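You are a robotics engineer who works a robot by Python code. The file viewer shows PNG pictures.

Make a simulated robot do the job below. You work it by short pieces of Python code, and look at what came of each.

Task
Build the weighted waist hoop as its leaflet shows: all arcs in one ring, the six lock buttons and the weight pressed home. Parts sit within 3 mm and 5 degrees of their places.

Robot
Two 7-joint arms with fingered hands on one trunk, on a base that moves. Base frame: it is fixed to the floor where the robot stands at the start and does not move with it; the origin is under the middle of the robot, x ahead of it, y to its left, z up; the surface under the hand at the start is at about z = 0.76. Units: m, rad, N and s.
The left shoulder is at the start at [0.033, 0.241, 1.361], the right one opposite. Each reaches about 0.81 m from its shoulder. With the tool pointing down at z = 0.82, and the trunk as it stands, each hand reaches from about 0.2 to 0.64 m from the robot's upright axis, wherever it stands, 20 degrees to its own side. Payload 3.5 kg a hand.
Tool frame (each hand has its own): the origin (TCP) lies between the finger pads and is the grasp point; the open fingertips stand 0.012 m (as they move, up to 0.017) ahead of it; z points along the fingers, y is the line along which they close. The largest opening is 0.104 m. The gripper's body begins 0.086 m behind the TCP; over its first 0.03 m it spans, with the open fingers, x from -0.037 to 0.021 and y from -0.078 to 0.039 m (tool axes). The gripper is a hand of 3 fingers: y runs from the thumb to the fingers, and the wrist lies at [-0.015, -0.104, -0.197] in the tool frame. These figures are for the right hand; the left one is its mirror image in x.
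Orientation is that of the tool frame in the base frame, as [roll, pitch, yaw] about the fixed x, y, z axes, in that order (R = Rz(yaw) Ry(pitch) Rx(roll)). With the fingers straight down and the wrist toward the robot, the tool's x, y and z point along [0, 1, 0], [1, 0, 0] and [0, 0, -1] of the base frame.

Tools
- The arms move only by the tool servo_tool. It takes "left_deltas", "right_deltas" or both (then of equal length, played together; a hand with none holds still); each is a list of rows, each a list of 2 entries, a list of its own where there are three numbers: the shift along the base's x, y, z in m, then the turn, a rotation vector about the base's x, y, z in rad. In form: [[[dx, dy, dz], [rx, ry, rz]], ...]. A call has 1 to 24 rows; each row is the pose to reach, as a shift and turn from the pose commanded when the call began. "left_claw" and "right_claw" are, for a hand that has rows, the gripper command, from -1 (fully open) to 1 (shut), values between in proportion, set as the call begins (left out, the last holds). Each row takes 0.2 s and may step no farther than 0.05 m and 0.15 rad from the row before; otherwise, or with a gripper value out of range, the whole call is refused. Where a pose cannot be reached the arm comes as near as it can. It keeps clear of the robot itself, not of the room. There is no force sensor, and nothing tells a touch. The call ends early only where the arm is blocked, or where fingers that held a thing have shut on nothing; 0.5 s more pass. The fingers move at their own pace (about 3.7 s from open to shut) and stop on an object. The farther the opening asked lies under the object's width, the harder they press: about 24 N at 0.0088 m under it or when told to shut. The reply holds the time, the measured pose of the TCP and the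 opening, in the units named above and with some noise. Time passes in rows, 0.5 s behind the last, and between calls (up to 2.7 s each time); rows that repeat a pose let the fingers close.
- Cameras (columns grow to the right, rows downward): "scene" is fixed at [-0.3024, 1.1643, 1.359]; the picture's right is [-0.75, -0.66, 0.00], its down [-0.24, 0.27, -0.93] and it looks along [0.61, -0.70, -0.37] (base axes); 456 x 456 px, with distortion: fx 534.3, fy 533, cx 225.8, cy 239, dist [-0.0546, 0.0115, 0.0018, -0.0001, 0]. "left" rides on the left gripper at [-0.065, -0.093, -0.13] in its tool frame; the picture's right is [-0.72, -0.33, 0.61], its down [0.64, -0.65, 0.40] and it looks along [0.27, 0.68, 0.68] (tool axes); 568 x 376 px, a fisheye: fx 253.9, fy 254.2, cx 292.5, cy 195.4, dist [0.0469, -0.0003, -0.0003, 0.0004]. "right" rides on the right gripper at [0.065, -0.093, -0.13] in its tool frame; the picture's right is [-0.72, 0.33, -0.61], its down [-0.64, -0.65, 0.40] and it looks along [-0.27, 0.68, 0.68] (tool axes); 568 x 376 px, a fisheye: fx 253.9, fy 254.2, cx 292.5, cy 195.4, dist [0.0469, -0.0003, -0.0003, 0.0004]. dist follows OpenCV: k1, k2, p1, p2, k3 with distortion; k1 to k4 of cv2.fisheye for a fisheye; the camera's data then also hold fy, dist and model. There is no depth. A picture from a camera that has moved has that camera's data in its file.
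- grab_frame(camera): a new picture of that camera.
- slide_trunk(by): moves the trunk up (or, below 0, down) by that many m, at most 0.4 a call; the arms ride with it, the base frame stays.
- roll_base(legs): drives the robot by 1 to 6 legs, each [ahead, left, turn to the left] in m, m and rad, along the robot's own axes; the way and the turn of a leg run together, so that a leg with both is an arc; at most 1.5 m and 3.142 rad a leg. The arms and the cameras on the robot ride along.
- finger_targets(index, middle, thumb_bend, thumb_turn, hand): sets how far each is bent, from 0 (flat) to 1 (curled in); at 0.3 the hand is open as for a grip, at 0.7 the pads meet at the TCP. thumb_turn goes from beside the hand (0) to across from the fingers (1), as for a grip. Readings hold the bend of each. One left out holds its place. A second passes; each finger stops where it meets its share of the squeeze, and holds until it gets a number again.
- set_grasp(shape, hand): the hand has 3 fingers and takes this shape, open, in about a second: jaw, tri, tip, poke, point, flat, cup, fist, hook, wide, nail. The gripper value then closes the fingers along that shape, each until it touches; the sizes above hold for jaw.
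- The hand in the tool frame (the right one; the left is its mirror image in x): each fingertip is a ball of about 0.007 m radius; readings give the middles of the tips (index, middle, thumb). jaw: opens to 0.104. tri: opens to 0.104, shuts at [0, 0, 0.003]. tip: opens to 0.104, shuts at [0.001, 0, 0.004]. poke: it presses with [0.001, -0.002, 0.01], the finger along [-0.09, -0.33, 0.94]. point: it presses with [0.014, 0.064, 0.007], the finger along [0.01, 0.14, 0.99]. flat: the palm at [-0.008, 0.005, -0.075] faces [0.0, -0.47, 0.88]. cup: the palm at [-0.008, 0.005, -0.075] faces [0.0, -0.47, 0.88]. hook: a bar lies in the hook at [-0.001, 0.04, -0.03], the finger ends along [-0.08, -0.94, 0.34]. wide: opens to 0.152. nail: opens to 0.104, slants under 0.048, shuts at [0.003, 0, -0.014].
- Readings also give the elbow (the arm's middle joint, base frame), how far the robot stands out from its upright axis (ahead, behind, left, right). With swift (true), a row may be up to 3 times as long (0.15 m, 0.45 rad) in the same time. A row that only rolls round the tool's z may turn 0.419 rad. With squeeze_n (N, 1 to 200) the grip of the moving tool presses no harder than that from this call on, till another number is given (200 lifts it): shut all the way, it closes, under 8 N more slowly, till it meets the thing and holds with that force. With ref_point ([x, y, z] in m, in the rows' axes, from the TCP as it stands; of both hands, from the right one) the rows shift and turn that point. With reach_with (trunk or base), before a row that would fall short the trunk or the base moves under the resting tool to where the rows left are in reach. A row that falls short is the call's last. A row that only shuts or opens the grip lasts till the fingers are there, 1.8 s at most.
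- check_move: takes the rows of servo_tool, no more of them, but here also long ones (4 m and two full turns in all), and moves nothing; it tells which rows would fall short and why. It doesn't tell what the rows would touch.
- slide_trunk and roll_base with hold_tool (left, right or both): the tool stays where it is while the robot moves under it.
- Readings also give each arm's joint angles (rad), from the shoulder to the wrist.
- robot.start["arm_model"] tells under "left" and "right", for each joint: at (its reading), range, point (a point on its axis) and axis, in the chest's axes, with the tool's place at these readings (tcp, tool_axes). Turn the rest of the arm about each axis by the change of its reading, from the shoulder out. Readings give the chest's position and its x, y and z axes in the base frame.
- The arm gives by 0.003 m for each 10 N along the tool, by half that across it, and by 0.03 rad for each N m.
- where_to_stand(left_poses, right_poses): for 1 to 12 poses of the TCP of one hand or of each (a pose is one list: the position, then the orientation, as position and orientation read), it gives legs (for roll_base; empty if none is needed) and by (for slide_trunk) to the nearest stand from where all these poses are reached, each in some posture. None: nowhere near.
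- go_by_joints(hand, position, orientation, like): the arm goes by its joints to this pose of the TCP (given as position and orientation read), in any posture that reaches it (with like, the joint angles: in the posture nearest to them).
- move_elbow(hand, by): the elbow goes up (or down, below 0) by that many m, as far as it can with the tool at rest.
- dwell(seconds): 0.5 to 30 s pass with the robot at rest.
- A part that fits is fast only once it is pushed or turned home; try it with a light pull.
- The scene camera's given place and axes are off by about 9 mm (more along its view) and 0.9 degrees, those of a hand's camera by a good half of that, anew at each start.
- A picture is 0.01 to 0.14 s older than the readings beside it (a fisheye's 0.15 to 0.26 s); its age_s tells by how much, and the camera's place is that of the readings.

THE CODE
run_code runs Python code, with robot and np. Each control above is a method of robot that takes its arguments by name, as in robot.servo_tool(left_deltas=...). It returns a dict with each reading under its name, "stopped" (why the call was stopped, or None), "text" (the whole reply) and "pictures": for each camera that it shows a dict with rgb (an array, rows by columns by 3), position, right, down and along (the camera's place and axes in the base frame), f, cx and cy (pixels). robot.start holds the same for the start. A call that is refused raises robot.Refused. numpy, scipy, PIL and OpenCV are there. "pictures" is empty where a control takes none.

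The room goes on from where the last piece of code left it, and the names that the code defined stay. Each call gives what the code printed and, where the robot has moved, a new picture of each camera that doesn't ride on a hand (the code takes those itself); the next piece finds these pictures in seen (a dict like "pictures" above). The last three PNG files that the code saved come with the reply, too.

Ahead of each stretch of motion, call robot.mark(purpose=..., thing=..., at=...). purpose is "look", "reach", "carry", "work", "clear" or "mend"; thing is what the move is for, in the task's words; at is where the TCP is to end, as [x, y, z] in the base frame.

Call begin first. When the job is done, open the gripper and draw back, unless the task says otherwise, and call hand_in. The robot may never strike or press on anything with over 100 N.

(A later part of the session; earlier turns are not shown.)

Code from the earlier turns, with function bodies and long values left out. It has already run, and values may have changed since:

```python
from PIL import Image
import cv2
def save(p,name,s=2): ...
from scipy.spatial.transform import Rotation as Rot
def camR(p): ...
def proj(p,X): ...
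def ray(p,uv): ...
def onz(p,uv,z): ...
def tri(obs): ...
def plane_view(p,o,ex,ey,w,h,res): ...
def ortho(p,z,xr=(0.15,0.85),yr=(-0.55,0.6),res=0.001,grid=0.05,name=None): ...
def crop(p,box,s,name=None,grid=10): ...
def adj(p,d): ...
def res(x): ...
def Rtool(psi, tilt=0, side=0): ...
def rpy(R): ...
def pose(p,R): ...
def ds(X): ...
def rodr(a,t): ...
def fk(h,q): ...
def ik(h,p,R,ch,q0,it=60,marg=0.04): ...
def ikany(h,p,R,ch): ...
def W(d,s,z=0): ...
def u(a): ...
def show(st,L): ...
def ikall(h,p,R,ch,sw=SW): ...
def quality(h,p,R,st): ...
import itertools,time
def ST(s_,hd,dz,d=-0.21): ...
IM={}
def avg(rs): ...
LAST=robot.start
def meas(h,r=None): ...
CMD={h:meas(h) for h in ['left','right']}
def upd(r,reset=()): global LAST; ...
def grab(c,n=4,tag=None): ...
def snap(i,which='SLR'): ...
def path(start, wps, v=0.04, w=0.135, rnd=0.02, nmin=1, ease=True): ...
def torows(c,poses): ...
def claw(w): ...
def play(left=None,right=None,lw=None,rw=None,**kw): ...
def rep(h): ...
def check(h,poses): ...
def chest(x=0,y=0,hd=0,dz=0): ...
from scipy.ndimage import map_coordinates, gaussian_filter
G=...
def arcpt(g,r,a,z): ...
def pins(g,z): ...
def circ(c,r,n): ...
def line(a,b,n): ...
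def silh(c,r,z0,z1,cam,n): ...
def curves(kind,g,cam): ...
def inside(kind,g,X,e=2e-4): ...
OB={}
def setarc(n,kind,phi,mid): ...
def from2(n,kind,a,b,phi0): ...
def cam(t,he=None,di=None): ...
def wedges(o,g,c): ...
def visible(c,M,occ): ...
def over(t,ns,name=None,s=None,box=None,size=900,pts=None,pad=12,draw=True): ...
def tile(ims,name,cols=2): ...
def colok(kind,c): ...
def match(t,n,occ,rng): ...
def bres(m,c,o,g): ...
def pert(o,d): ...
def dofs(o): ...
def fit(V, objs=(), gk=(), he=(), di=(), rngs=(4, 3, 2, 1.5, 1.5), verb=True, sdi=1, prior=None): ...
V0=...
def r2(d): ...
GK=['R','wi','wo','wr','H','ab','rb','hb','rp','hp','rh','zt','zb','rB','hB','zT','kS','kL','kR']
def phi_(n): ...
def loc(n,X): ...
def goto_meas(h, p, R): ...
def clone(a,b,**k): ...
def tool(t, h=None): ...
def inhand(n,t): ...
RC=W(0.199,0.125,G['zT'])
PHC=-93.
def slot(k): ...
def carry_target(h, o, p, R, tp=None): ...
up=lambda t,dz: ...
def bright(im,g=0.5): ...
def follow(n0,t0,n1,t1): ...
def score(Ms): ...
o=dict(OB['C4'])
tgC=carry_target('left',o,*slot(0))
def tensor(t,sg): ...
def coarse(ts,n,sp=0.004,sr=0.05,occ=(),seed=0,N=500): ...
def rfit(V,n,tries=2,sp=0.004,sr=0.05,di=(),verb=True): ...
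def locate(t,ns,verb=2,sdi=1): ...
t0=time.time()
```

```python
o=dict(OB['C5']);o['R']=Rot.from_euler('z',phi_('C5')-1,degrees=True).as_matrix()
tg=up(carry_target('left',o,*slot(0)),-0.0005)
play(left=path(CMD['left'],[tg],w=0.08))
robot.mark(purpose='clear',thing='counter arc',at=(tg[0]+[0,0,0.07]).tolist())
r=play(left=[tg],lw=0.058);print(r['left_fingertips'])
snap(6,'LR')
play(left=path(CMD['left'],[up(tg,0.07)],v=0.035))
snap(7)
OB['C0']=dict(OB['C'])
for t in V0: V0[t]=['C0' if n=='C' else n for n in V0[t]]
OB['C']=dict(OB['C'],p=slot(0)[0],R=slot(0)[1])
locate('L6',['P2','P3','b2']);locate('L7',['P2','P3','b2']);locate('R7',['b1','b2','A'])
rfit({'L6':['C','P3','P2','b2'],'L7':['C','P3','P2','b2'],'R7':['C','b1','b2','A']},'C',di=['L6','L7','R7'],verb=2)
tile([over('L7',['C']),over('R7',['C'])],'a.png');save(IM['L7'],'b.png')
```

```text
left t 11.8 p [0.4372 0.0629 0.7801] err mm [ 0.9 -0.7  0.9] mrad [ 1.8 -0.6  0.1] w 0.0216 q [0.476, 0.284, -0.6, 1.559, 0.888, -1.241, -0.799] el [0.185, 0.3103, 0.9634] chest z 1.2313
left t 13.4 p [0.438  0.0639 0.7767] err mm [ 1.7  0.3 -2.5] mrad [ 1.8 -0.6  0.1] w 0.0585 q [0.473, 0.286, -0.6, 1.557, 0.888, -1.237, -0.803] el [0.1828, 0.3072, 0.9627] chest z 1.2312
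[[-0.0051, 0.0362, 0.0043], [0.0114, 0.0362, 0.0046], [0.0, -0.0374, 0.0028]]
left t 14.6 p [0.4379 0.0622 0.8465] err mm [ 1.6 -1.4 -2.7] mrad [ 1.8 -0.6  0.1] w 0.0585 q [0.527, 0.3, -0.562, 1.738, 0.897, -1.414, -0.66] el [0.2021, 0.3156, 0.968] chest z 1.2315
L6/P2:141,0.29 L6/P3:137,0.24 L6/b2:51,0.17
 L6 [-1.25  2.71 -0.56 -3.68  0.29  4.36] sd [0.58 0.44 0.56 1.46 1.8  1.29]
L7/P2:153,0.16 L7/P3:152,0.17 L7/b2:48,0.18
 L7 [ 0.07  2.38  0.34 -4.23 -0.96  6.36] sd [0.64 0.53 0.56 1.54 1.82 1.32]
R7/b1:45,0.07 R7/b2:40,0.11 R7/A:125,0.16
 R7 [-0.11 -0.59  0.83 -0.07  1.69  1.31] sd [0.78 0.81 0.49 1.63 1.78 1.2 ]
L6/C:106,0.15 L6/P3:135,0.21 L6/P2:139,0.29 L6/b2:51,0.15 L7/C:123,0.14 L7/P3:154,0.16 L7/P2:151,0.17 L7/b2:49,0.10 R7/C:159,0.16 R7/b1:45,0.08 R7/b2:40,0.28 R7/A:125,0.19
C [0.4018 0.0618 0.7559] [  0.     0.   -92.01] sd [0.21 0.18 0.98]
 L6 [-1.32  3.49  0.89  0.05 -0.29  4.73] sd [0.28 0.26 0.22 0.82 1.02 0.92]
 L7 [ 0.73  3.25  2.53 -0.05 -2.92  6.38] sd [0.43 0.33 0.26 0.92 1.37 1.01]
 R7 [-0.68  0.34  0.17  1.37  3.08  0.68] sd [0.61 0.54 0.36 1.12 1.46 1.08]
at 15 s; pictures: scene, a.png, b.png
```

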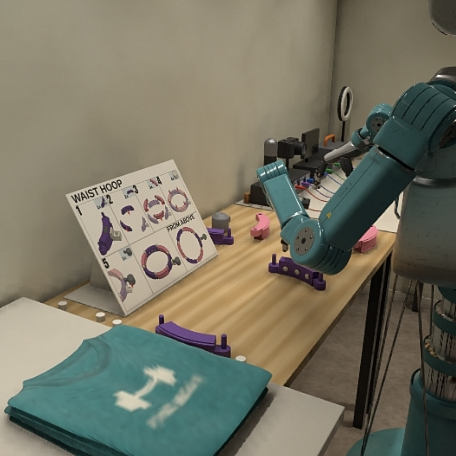

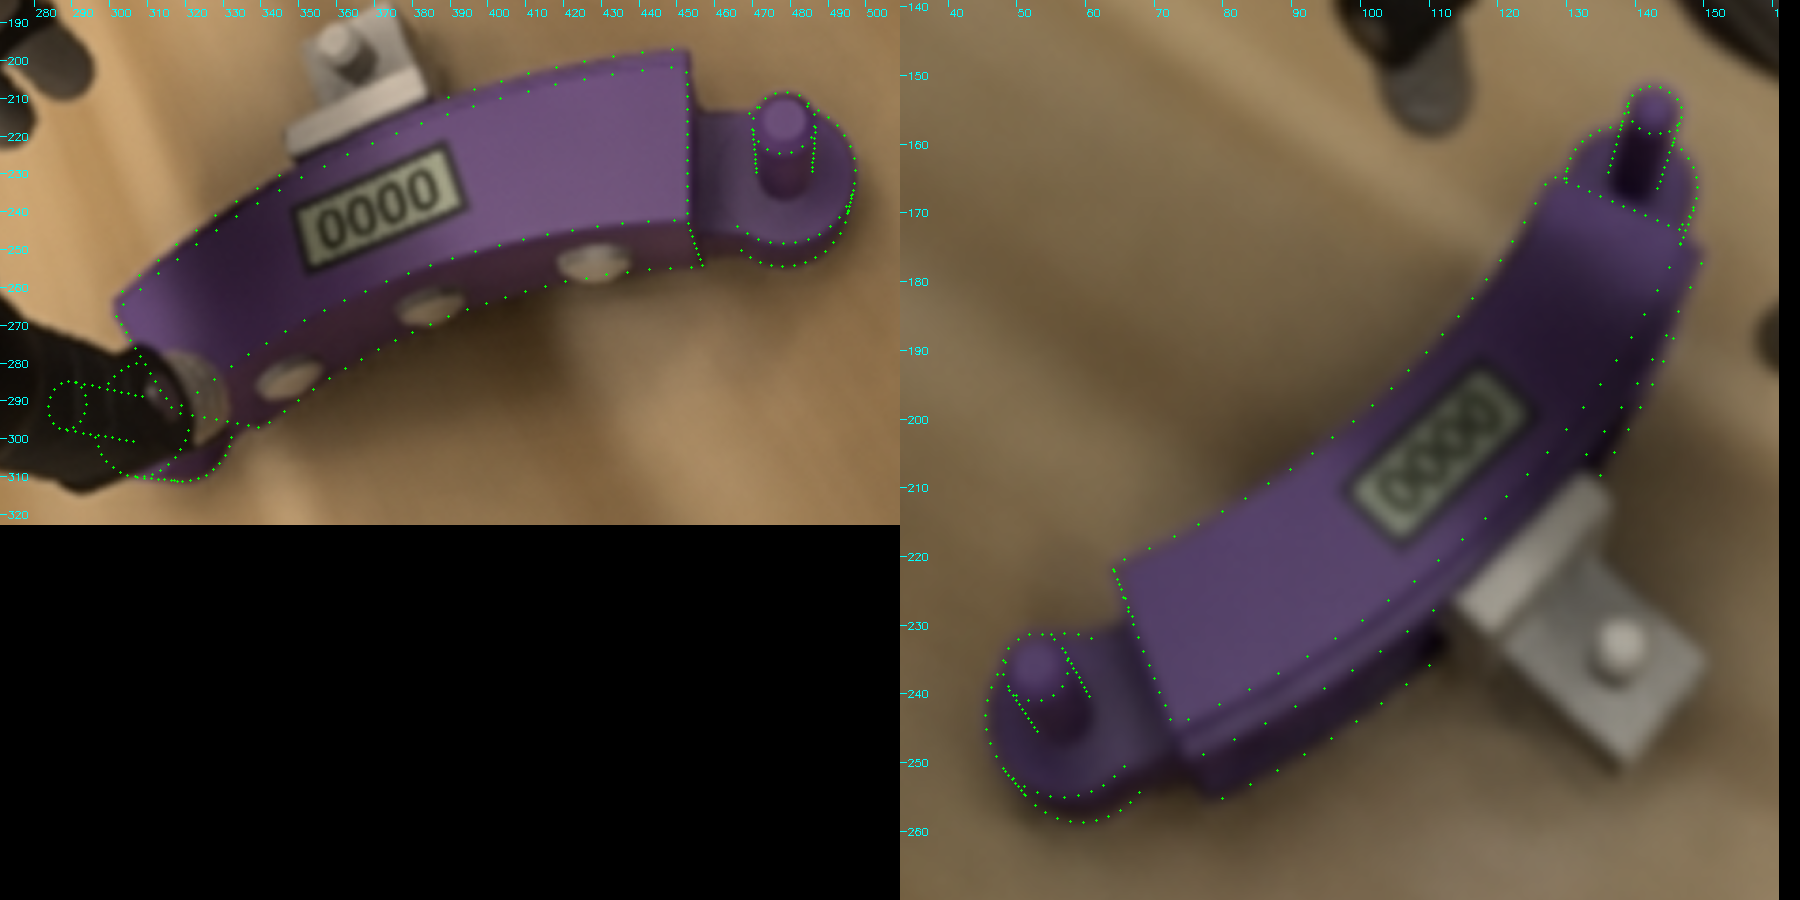

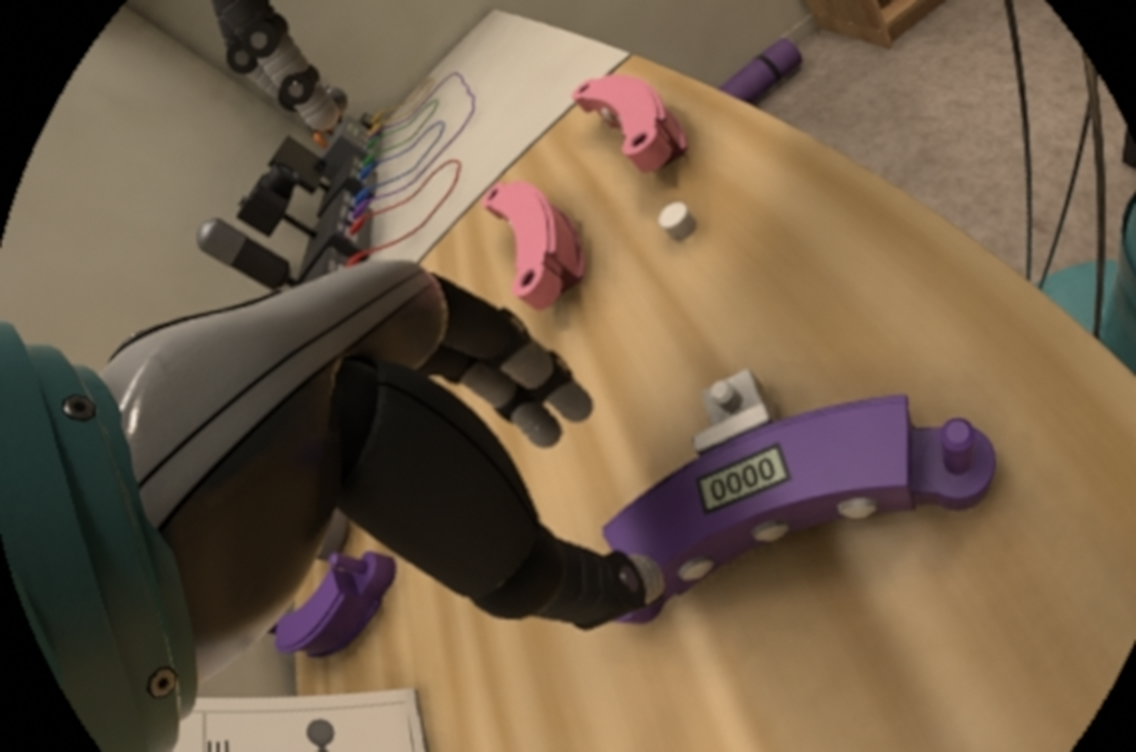

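```python
print(OB['B']['p'],phi_('B'),ds(OB['B']['p']))
pl=path(CMD['left'],[(OB['B']['p']+[0,0,0.085],Rtool(phi_('B')-180))],v=0.045)
r=check('left',pl+[up(pl[-1],-0.06)])
if 'every row is in reach' in r['text']:
    robot.mark(purpose='reach',thing='purple arc',at=(OB['B']['p']+[0,0,0.024]).tolist())
    play(left=pl);snap(8);save(IM['L8'],'a.png',2);save(IM['R8'],'b.png')
```

```text
[0.3709 0.5175 0.7559] 102.88869735230088 [0.222 0.431 0.756]
every row is in reach
left fingertips at the last pose, as now bent (base frame): [[0.374, 0.481, 0.775], [0.391, 0.484, 0.775], [0.364, 0.553, 0.776]]
left t 17.4 p [0.3691 0.5171 0.8381] err mm [-1.8 -0.4 -2.8] mrad [ 1.6  0.4 -1. ] w 0.0586 q [0.291, 0.984, 0.024, 1.098, 1.588, -1.623, -1.754] el [0.1152, 0.4928, 1.0732] chest z 1.2318
at 17 s; pictures: scene, a.png, b.png
```

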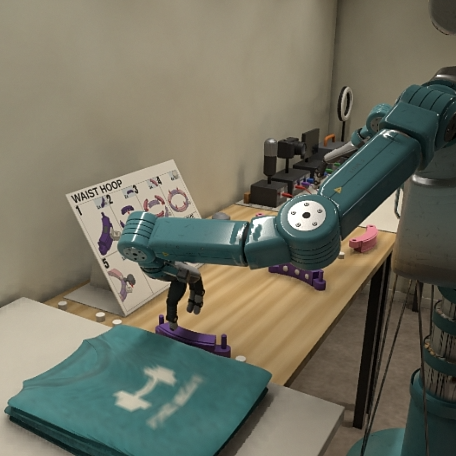

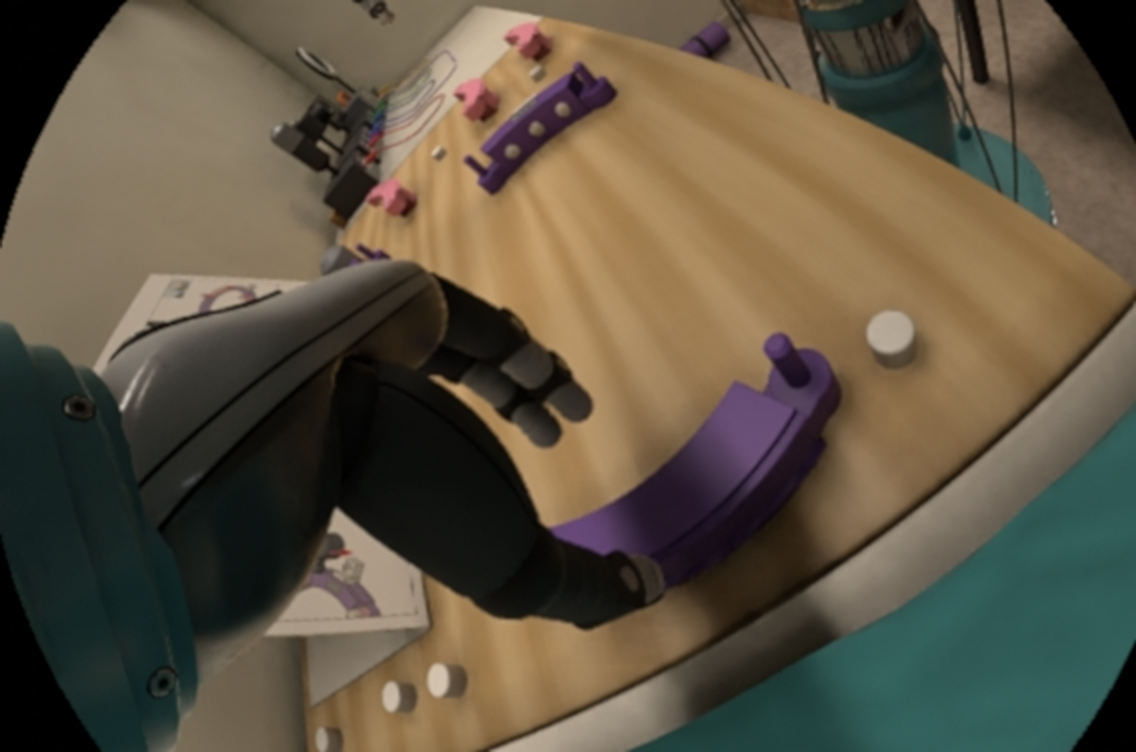

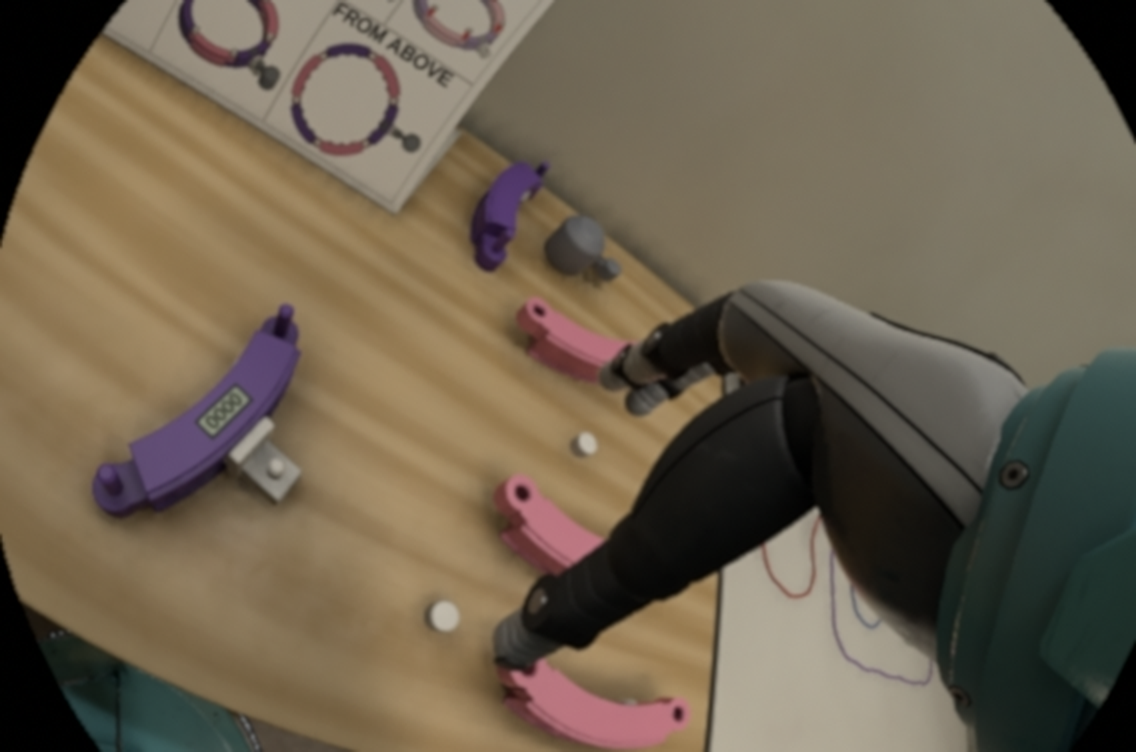

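```python
HM=np.array([(0,150),(50,170),(130,140),(205,126),(225,135),(270,165),(298,200),(290,215),(278,228),(268,245),(280,262),(310,268),(333,285),(332,302),(295,317),(240,305),(170,258),(140,305),(100,330),(85,376),(0,376)],float)
class MK(dict):
    def get(self,t,d=None):
        base=[HM] if t[0]=='L' else [np.c_[585-HM[:,0],HM[:,1]]] if t[0]=='R' else []
        if t in NOHM: base=[]
        return base+dict.get(self,t,[])
NOHM=set();MASK=MK()
_curves=curves
G.update(rt=0.0037,ht=0.0503)
def curves(kind,g,cam):
    a,b,cid=_curves(kind,g,cam)
    if kind in('purple','counter'):
        E=[circ(c,g['rt'],12) for c in pins(g,g['ht'])]+[circ(c,g['rp'],16) for c in pins(g,g['hb'])]
        m=cid.max()+1
        return np.vstack([a]+[e[:-1] for e in E]),np.vstack([b]+[e[1:] for e in E]),np.concatenate([cid]+[[m+i]*(len(e)-1) for i,e in enumerate(E)])
    return a,b,cid
locate('L8',['C','b3','P1','P2','P3']);locate('R8',['C','b1','b2','A'])
MASK['S0']=[[(0,289),(110,325),(120,323),(150,329),(200,347),(272,374),(272,456),(0,456)]]
for n in ['B','b4','b5','b6']: rfit({'L8':[n],'S0':[n]},n)
V0['S0']+=['B','b3','b4','b5','b6'];V0['L1']+=['b4']
V0.update({'L3':['C3','P1','P2','b1','b2'],'R3':['C3','b1','b2','A'],'L5':['C5','P3','P2','b2'],'R5':['C5','b1','b2','A'],'L6':['C','P3','P2','b2'],'L7':['C','P3','P2','b2','A'],'R8':['C','b1','b2','A'],'L8':['C','B','b3','b4','b5','b6','P1','P2','P3','b1'],'S7':['C']})
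t0=time.time()
Ms=fit(V0,['C0','C','C3','C5','P1','P2','P3','b1','b2','b3','b4','b5','b6','A','B'],GK+['rt','ht'],['scene','left','right'],[t for t in V0 if t[0]!='S'],rngs=(3,2,1.5,1.5),verb=2);print(time.time()-t0)
tile([over('L8',['B']),over('L8',['C'])],'a.png')
```

```text
L8/C:157,0.19 L8/b3:49,0.13 L8/P1:58,0.21 L8/P2:50,0.26 L8/P3:60,0.32
 L8 [-0.43 -0.22  1.36 -0.47 -4.4   4.46] sd [0.55 0.64 0.37 1.16 1.41 0.81]
R8/C:143,0.17 R8/b1:37,0.09 R8/b2:40,0.28 R8/A:122,0.15
 R8 [-0.61  0.22  0.34  1.28  2.64  0.93] sd [0.63 0.46 0.26 1.01 1.49 1.11]
L8/B:119,0.24 S0/B:118,0.55
B [0.3718 0.514  0.7559] [  0.     0.   101.79] sd [0.09 0.08 1.68]
L8/b4:50,0.11 S0/b4:34,0.33
b4 [0.6027 0.5573 0.7559] [0. 0. 0.] sd [0.32 0.26]
L8/b5:29,0.13 S0/b5:32,0.22
b5 [0.7123 0.5852 0.7559] [0. 0. 0.] sd [0.6  0.53]
L8/b6:47,0.17 S0/b6:23,0.41
b6 [0.2584 0.4781 0.7559] [0. 0. 0.] sd [0.13 0.12]
S0/C0:168,0.14 S0/P1:110,0.22 S0/P2:127,0.19 S0/P3:128,0.19 S0/b1:38,0.12 S0/b2:41,0.09 S0/B:116,0.11 S0/b3:17,0.19 S0/b4:34,0.12 S0/b5:30,0.11 S0/b6:21,0.10 L0/C0:116,0.15 L0/P1:155,0.13 L0/P2:120,0.14 L0/b1:41,0.11 L0/A:139,0.15 L0/b3:40,0.10 R0/C0:124,0.15 R0/P1:137,0.20 R0/P3:135,0.13 R0/b1:40,0.12 R0/b2:18,0.09 R0/A:84,0.14 L1/C0:163,0.13 L1/P1:162,0.15 L1/b1:46,0.07 L1/A:162,0.13 L1/b3:45,0.10 L1/b4:29,0.15 R1/C0:145,0.12 R1/b1:40,0.12 R1/b2:40,0.11 R1/A:121,0.15 L2/C0:126,0.14 L2/P1:145,0.21 L2/P2:155,0.16 L2/b1:49,0.14 L2/b2:49,0.07 L3/C3:114,0.13 L3/P1:127,0.20 L3/P2:92,0.15 L3/b1:49,0.12 L3/b2:51,0.13 R3/C3:135,0.14 R3/b1:36,0.12 R3/b2:40,0.18 R3/A:119,0.19 L5/C5:122,0.13 L5/P3:136,0.17 L5/P2:140,0.19 L5/b2:51,0.08 R5/C5:107,0.17 R5/b1:36,0.12 R5/b2:40,0.15 R5/A:123,0.18 L6/C:114,0.13 L6/P3:133,0.16 L6/P2:138,0.21 L6/b2:51,0.11 L7/C:122,0.11 L7/P3:152,0.15 L7/P2:151,0.17 L7/b2:48,0.08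 L7/A:161,0.14 R8/C:146,0.15 R8/b1:36,0.12 R8/b2:40,0.20 R8/A:119,0.16 L8/C:157,0.16 L8/B:120,0.18 L8/b3:49,0.08 L8/b4:50,0.10 L8/b5:29,0.08 L8/b6:47,0.19 L8/P1:56,0.11 L8/P2:51,0.32 L8/P3:59,0.20 L8/b1:35,0.30 S7/C:148,0.13
C0 [0.4089 0.1008 0.7564] [  0.     0.   -66.15] sd [0.76 0.76 2.27]
C [0.3997 0.0634 0.7564] [  0.     0.   -92.03] sd [0.78 0.81 2.37]
C3 [0.4086 0.1011 0.7569] [  0.02  -0.   -66.21] sd [0.8  0.82 1.77 2.9  2.21 2.72]
C5 [0.4054 0.0618 0.7586] [  1.47   1.23 -97.81] sd [0.81 0.83 1.76 2.53 2.64 2.75]
P1 [ 0.6769 -0.135   0.7564] [   0.      0.   -147.56] sd [1.23 1.22 3.  ]
P2 [ 0.4862 -0.2053  0.7564] [   0.      0.   -168.16] sd [1.12 1.15 2.71]
P3 [ 0.373  -0.2652  0.7564] [   0.      0.   -171.35] sd [1.19 1.22 2.68]
b1 [ 0.592  -0.1717  0.7564] [0. 0. 0.] sd [1.19 1.19]
b2 [ 0.3891 -0.1274  0.7564] [0. 0. 0.] sd [0.97 1.01]
b3 [0.5467 0.5537 0.7564] [0. 0. 0.] sd [1.17 1.12]
b4 [0.5999 0.559  0.7564] [0. 0. 0.] sd [1.29 1.17]
b5 [0.7086 0.5866 0.7564] [0. 0. 0.] sd [1.7  1.37]
b6 [0.2572 0.481  0.7564] [0. 0. 0.] sd [0.95 1.  ]
A [0.7699 0.0432 0.7564] [  0.     0.   101.22] sd [1.23 1.17 2.68]
B [0.3704 0.5166 0.7564] [  0.     0.   101.62] sd [0.97 1.   2.77]
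R=151.12(0.32) wi=14.83(0.06) wo=14.07(0.06) wr=18.96(0.06) H=40.16(0.16) ab=61.71(0.04) rb=13.87(0.04) hb=20.61(0.15) rp=5.55(0.03) hp=48.25(0.22) rh=6.30(0.12) zt=36.82(0.17) zb=3.08(0.21) rB=10.10(0.05) hB=14.64(0.13) zT=756.37(1.73) kS=-0.26(0.09) kL=-0.60(0.06) kR=-0.69(0.08) rt=3.63(0.05) ht=50.39(0.23) 
 scene [ -2.52   1.74   3.42   8.03   2.95 -11.28] sd [2.59 1.93 2.68 0.9  1.95 1.24]

 left [ 2.26  2.08  3.33 -5.1  -0.17 -5.21] sd [1.18 0.98 1.27 1.99 1.81 2.07]

 right [-1.51  0.52 -8.63  2.49  6.64  3.21] sd [1.42 1.11 1.36 2.4  2.42 2.45]
 L0 [-0.53  0.08 -0.78  0.29  1.93  1.11] sd [0.75 0.72 0.65 1.86 2.01 1.74]
 R0 [ 0.82 -0.71 -1.01 -0.52  0.99 -0.6 ] sd [0.81 0.75 0.56 2.18 2.3  2.14]
 L1 [ 0.01 -0.71  0.44  2.84  1.42  1.1 ] sd [0.68 0.67 0.59 1.72 1.9  1.66]
 R1 [-0.4   0.69 -0.41  0.75  0.51 -0.05] sd [0.72 0.66 0.52 2.17 2.32 2.14]
 L2 [ -0.15  -1.6   -1.35  -8.78  -4.05 -12.65] sd [0.47 0.44 0.42 1.72 1.76 1.68]
 L3 [0.65 0.22 0.12 0.18 3.26 3.34] sd [0.56 0.59 0.51 2.12 1.82 1.88]
 R3 [-0.   -0.21  0.11 -0.13  0.27  0.75] sd [0.76 0.77 0.57 2.31 2.4  2.18]
 L5 [-0.4   0.02 -0.58 -1.17  0.14 -2.14] sd [0.58 0.59 0.56 1.94 2.12 1.92]
 R5 [-0.11 -0.    0.26  0.42  0.84  0.85] sd [0.78 0.76 0.58 2.3  2.43 2.19]
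 L6 [-0.68  1.38  0.04  0.64  1.46  1.49] sd [0.49 0.48 0.49 1.7  1.83 1.76]
 L7 [ 1.06  1.21  1.7   0.45 -0.3   2.86] sd [0.54 0.5  0.47 1.71 1.86 1.61]
 R8 [-0.47  0.28  0.09  0.88  1.13  0.86] sd [0.73 0.68 0.53 2.18 2.35 2.16]
 L8 [ 0.3  -0.37  0.78  2.69 -3.95  1.96] sd [0.74 0.78 0.67 1.75 1.87 1.7 ]
13.6905677318573
at 17 s; pictures: a.png
```

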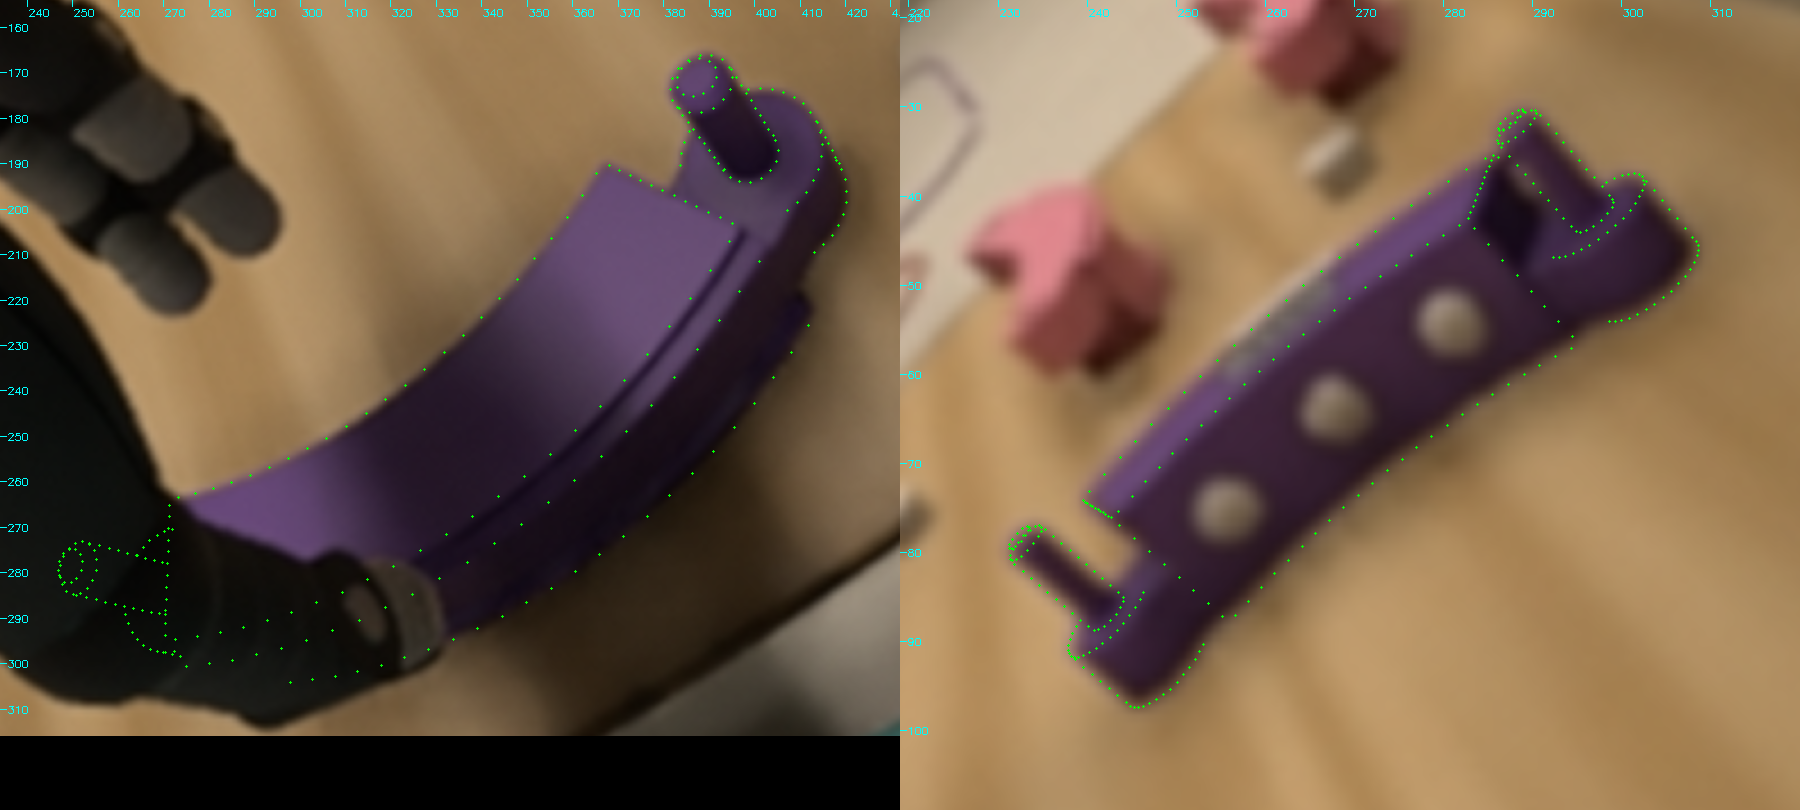

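```python
p2=grab('left',5,'L8b');locate('L8b',['C','B','b3','b4','b5','b6']);locate('L8',['C','B','b3','b4','b5','b6'])
def aim(t,p,R=None):
    # commanded pose for a true TCP at p (true pose taken from picture t)
    h=IM[t]['name'];tp,tR=tool(t);cp,cR=IM[t]['cmd'][h]
    return (np.asarray(p)+cp-tp, cR if R is None else R)
gp=OB['B']['p']+[0,0,0.026];tg=aim('L8',gp,Rtool(phi_('B')-180));print(gp,tg[0])
play(left=path(CMD['left'],[tg],v=0.03))
r=play(left=[tg],lw=0);print(r['left_fingertips'],r['left_bend'])
snap(9,'SL')
clone('B','B9',flat=False);MASK['S9']=MASK['S0']
locate('L9',['C','b3','b4','b5','b6'])
rfit({'L9':['B9','C','b3','b4','b5','b6'],'S9':['B9']},'B9',di=['L9'],verb=2);print(inhand('B9','L9'))
tile([bright(over('L9',['B9']),.7),over('S9',['B9'],pad=25)],'a.png');save(IM['L9'],'b.png')
```

```text
L8b/C:158,0.16 L8b/B:118,0.19 L8b/b3:49,0.08 L8b/b4:50,0.09 L8b/b5:29,0.09 L8b/b6:47,0.21
 L8b [ 0.25 -0.33  0.76  2.84 -3.78  2.02] sd [0.29 0.12 0.17 0.41 0.91 0.41]
L8/C:156,0.16 L8/B:120,0.18 L8/b3:49,0.07 L8/b4:50,0.10 L8/b5:29,0.10 L8/b6:47,0.17
 L8 [ 0.28 -0.34  0.77  2.85 -3.88  2.07] sd [0.29 0.12 0.17 0.41 0.9  0.41]
[0.3704 0.5166 0.7824] [0.3719 0.5183 0.7851]
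left t 18.6 p [0.3714 0.517  0.7847] err mm [-0.5 -1.3 -0.4] mrad [0.2 2.1 3.3] w 0.0586 q [0.398, 0.892, -0.066, 0.874, 1.506, -1.578, -1.925] el [0.1421, 0.4743, 1.0552] chest z 1.2318
left t 20.8 p [0.3716 0.517  0.7847] err mm [-0.3 -1.3 -0.4] mrad [ 1.4  1.3 -5.7] w 0.0257 q [0.405, 0.892, -0.072, 0.869, 1.504, -1.583, -1.934] el [0.1413, 0.4764, 1.0541] chest z 1.2318
[[-0.0061, 0.0223, 0.0041], [0.0112, 0.0192, 0.0042], [-0.0017, -0.0211, 0.0034]] [0.59, 0.61, 0.59, 1.0]
L9/C:151,0.15 L9/b3:50,0.08 L9/b4:51,0.13 L9/b5:25,0.16 L9/b6:51,0.17
 L9 [ 1.53  1.45 -1.2  -0.96  0.61  3.72] sd [0.34 0.18 0.18 0.47 1.1  0.39]
L9/B9:100,0.23 L9/C:151,0.15 L9/b3:51,0.08 L9/b4:51,0.12 L9/b5:25,0.16 L9/b6:51,0.16 S9/B9:100,0.14
B9 [0.3692 0.5206 0.7569] [ -0.08  -0.93 105.41] sd [0.17 0.31 0.26 4.1  3.18 3.49]
 L9 [ 1.48  1.5  -1.22 -0.87  0.75  3.7 ] sd [0.29 0.16 0.16 0.44 0.93 0.37]
(array([-0.0014, -0.0015,  0.0271]), array([[-0.0741, -0.9973,  0.0012],
       [-0.9972,  0.0741,  0.0126],
       [-0.0127, -0.0002, -0.9999]]))
at 21 s; pictures: scene, a.png, b.png
```

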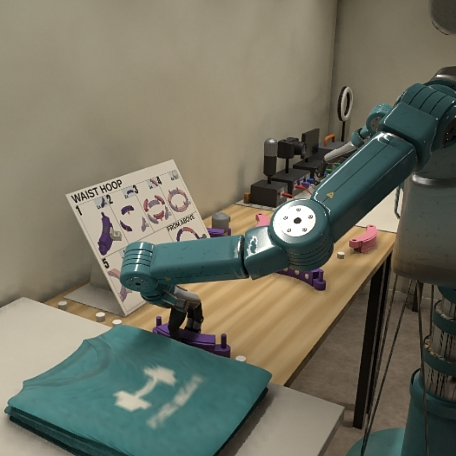

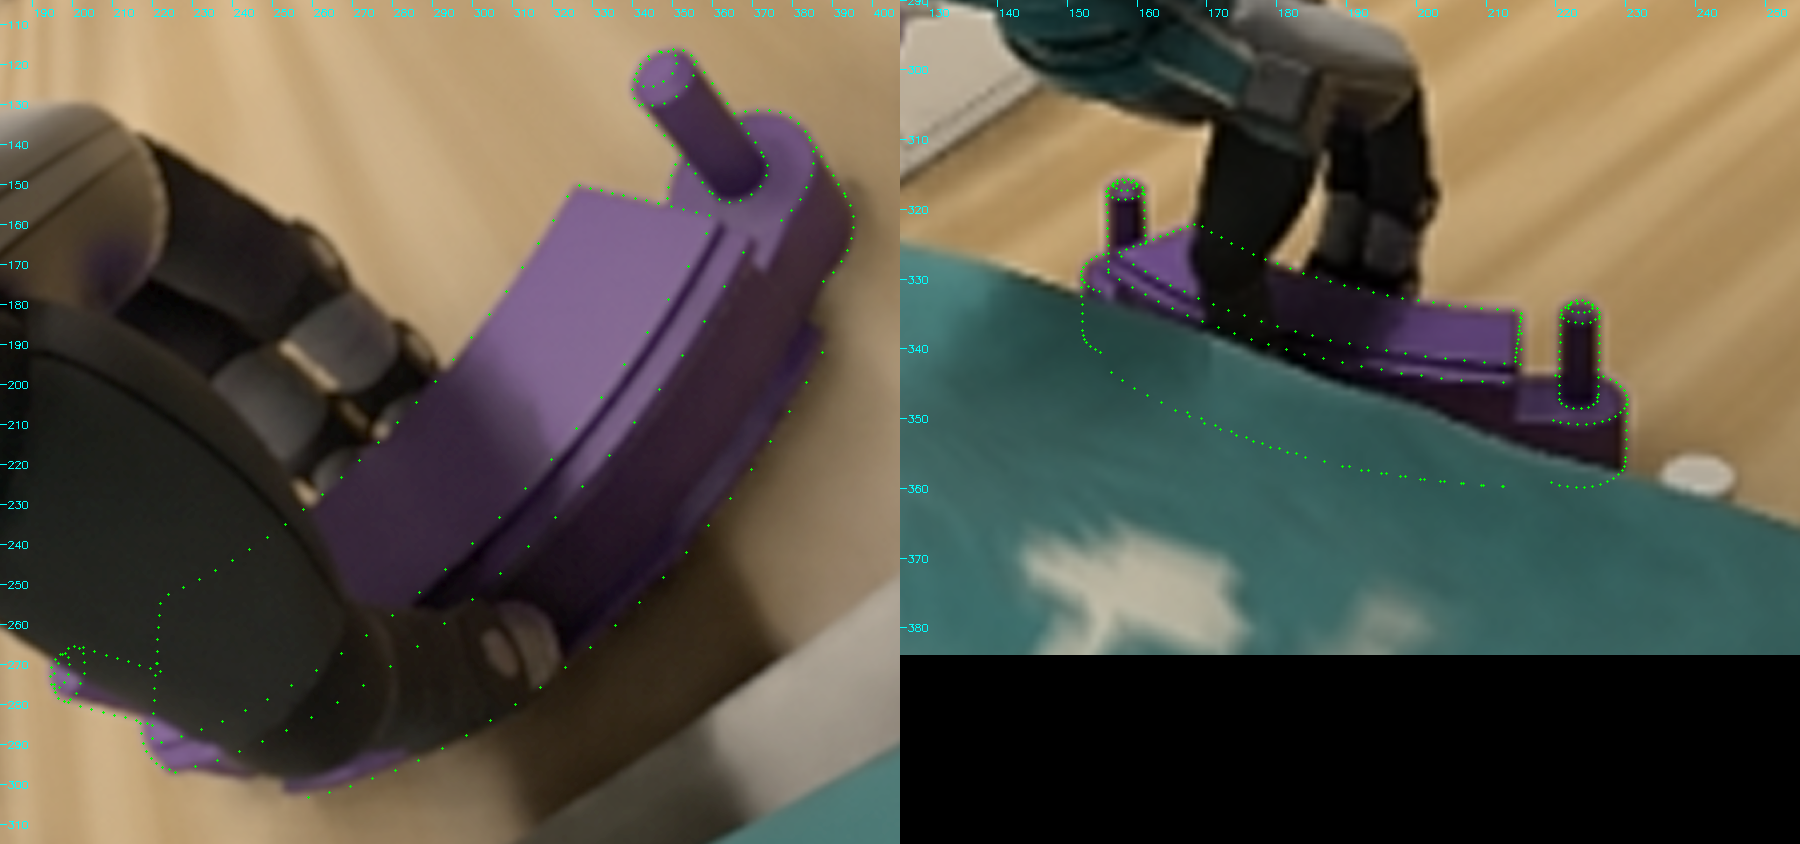

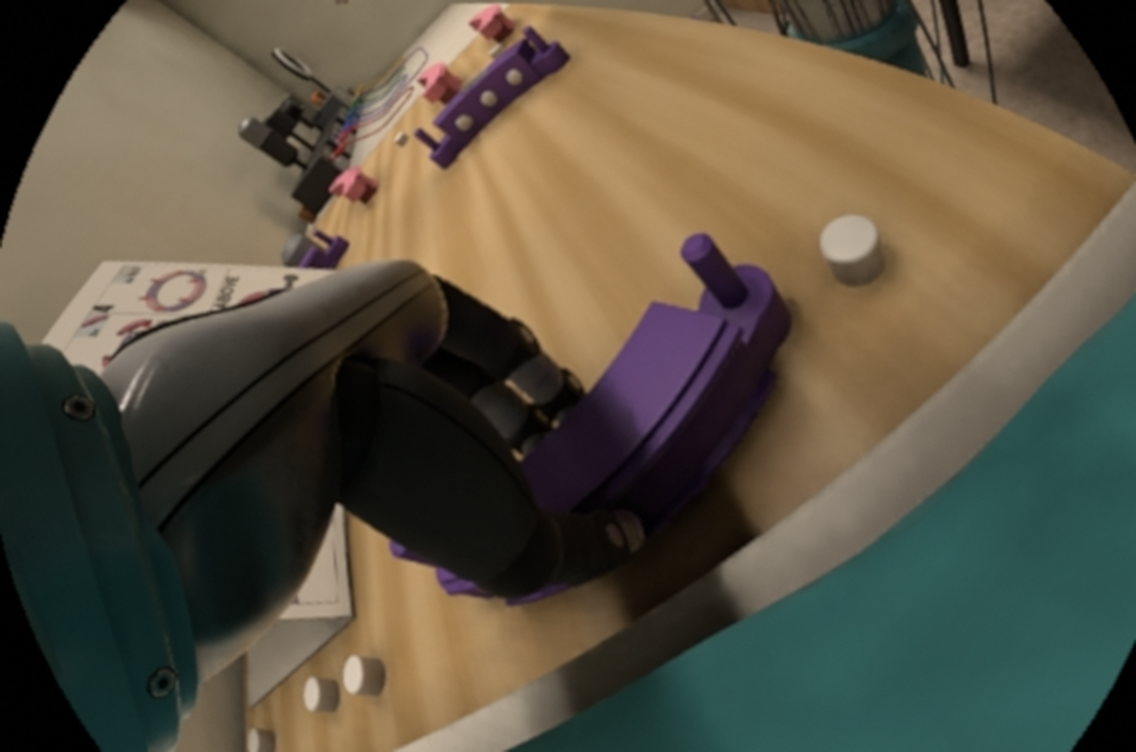

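```python
def ringfromC():
    global RC,PHC
    PHC=phi_('C');RC=loc('C',[-G['R'],0,0])
ringfromC();print(RC,PHC,ds(RC))
tgB=carry_target('left',OB['B9'],*slot(240),tp=tool('L9')[0]);print(tgB)
c0=CMD['left']
pl=path(c0,[up(c0,0.025)+(0.02,),up(tgB,0.025),up(tgB,0.007)+(0.015,)])
r=check('left',pl+[tgB])
if 'every row is in reach' in r['text']:
    robot.mark(purpose='carry',thing='purple arc',at=tgB[0].tolist())
    r=play(left=pl);print(r['left_fingertips']);snap(10)
    locate('L10',['C','P1','P2','b1','b2']);follow('B9','L9','B10','L10')
    rfit({'L10':['B10','C','P1','P2','b1','b2'],'S10':['B10']},'B10',di=['L10'],verb=2);print(inhand('B10','L10'),slot(240)[0],PHC+240)
    tile([bright(over('L10',['B10']),.7),over('S10',['B10'],pad=25)],'a.png');save(IM['L10'],'b.png')
```

```text
[0.405  0.2144 0.7564] -92.03431258102795 [0.194 0.127 0.756]
(array([0.2798, 0.2939, 0.7846]), array([[ 0.5853,  0.8107,  0.0131],
       [ 0.8108, -0.5852, -0.0098],
       [-0.0003,  0.0163, -0.9999]]))
every row is in reach
left fingertips at the last pose, as now bent (base frame): [[0.295, 0.276, 0.779], [0.303, 0.291, 0.779], [0.263, 0.305, 0.779]]
left t 23.3 p [0.2809 0.2927 0.7896] err mm [ 1.1 -1.2 -2. ] mrad [ 0.1 -0.4 -2.5] w 0.0255 q [-0.541, 0.522, 0.213, 2.213, 0.883, -1.0, -0.576] el [-0.0785, 0.3948, 1.0102] chest z 1.2318
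[[-0.0054, 0.0217, 0.0037], [0.011, 0.0181, 0.0042], [-0.0017, -0.0211, 0.0034]]
L10/C:170,0.19 L10/P1:66,0.35 L10/P2:8,0.07 L10/b1:43,0.24
 L10 [-0.22 -0.25 -2.73  1.84  0.88  3.53] sd [0.43 0.47 0.55 1.1  1.55 1.57]
L10/B10:106,0.26 L10/C:172,0.20 L10/P1:66,0.27 L10/P2:9,0.28 L10/b1:43,0.39 S10/B10:150,0.16
B10 [0.2786 0.2912 0.7626] [ -0.05   0.15 148.65] sd [0.43 0.5  0.38 3.29 3.19 3.58]
 L10 [ 0.09  0.66 -2.07  4.74  2.11  0.31] sd [0.38 0.42 0.52 0.93 1.43 1.25]
(array([-0.0015, -0.0001,  0.0281]), array([[-0.0846, -0.9964, -0.0038],
       [-0.9963,  0.0846,  0.016 ],
       [-0.0157,  0.0051, -0.9999]])) [0.2769 0.2946 0.7564] 147.96568741897204
at 23 s; pictures: scene, a.png, b.png
```

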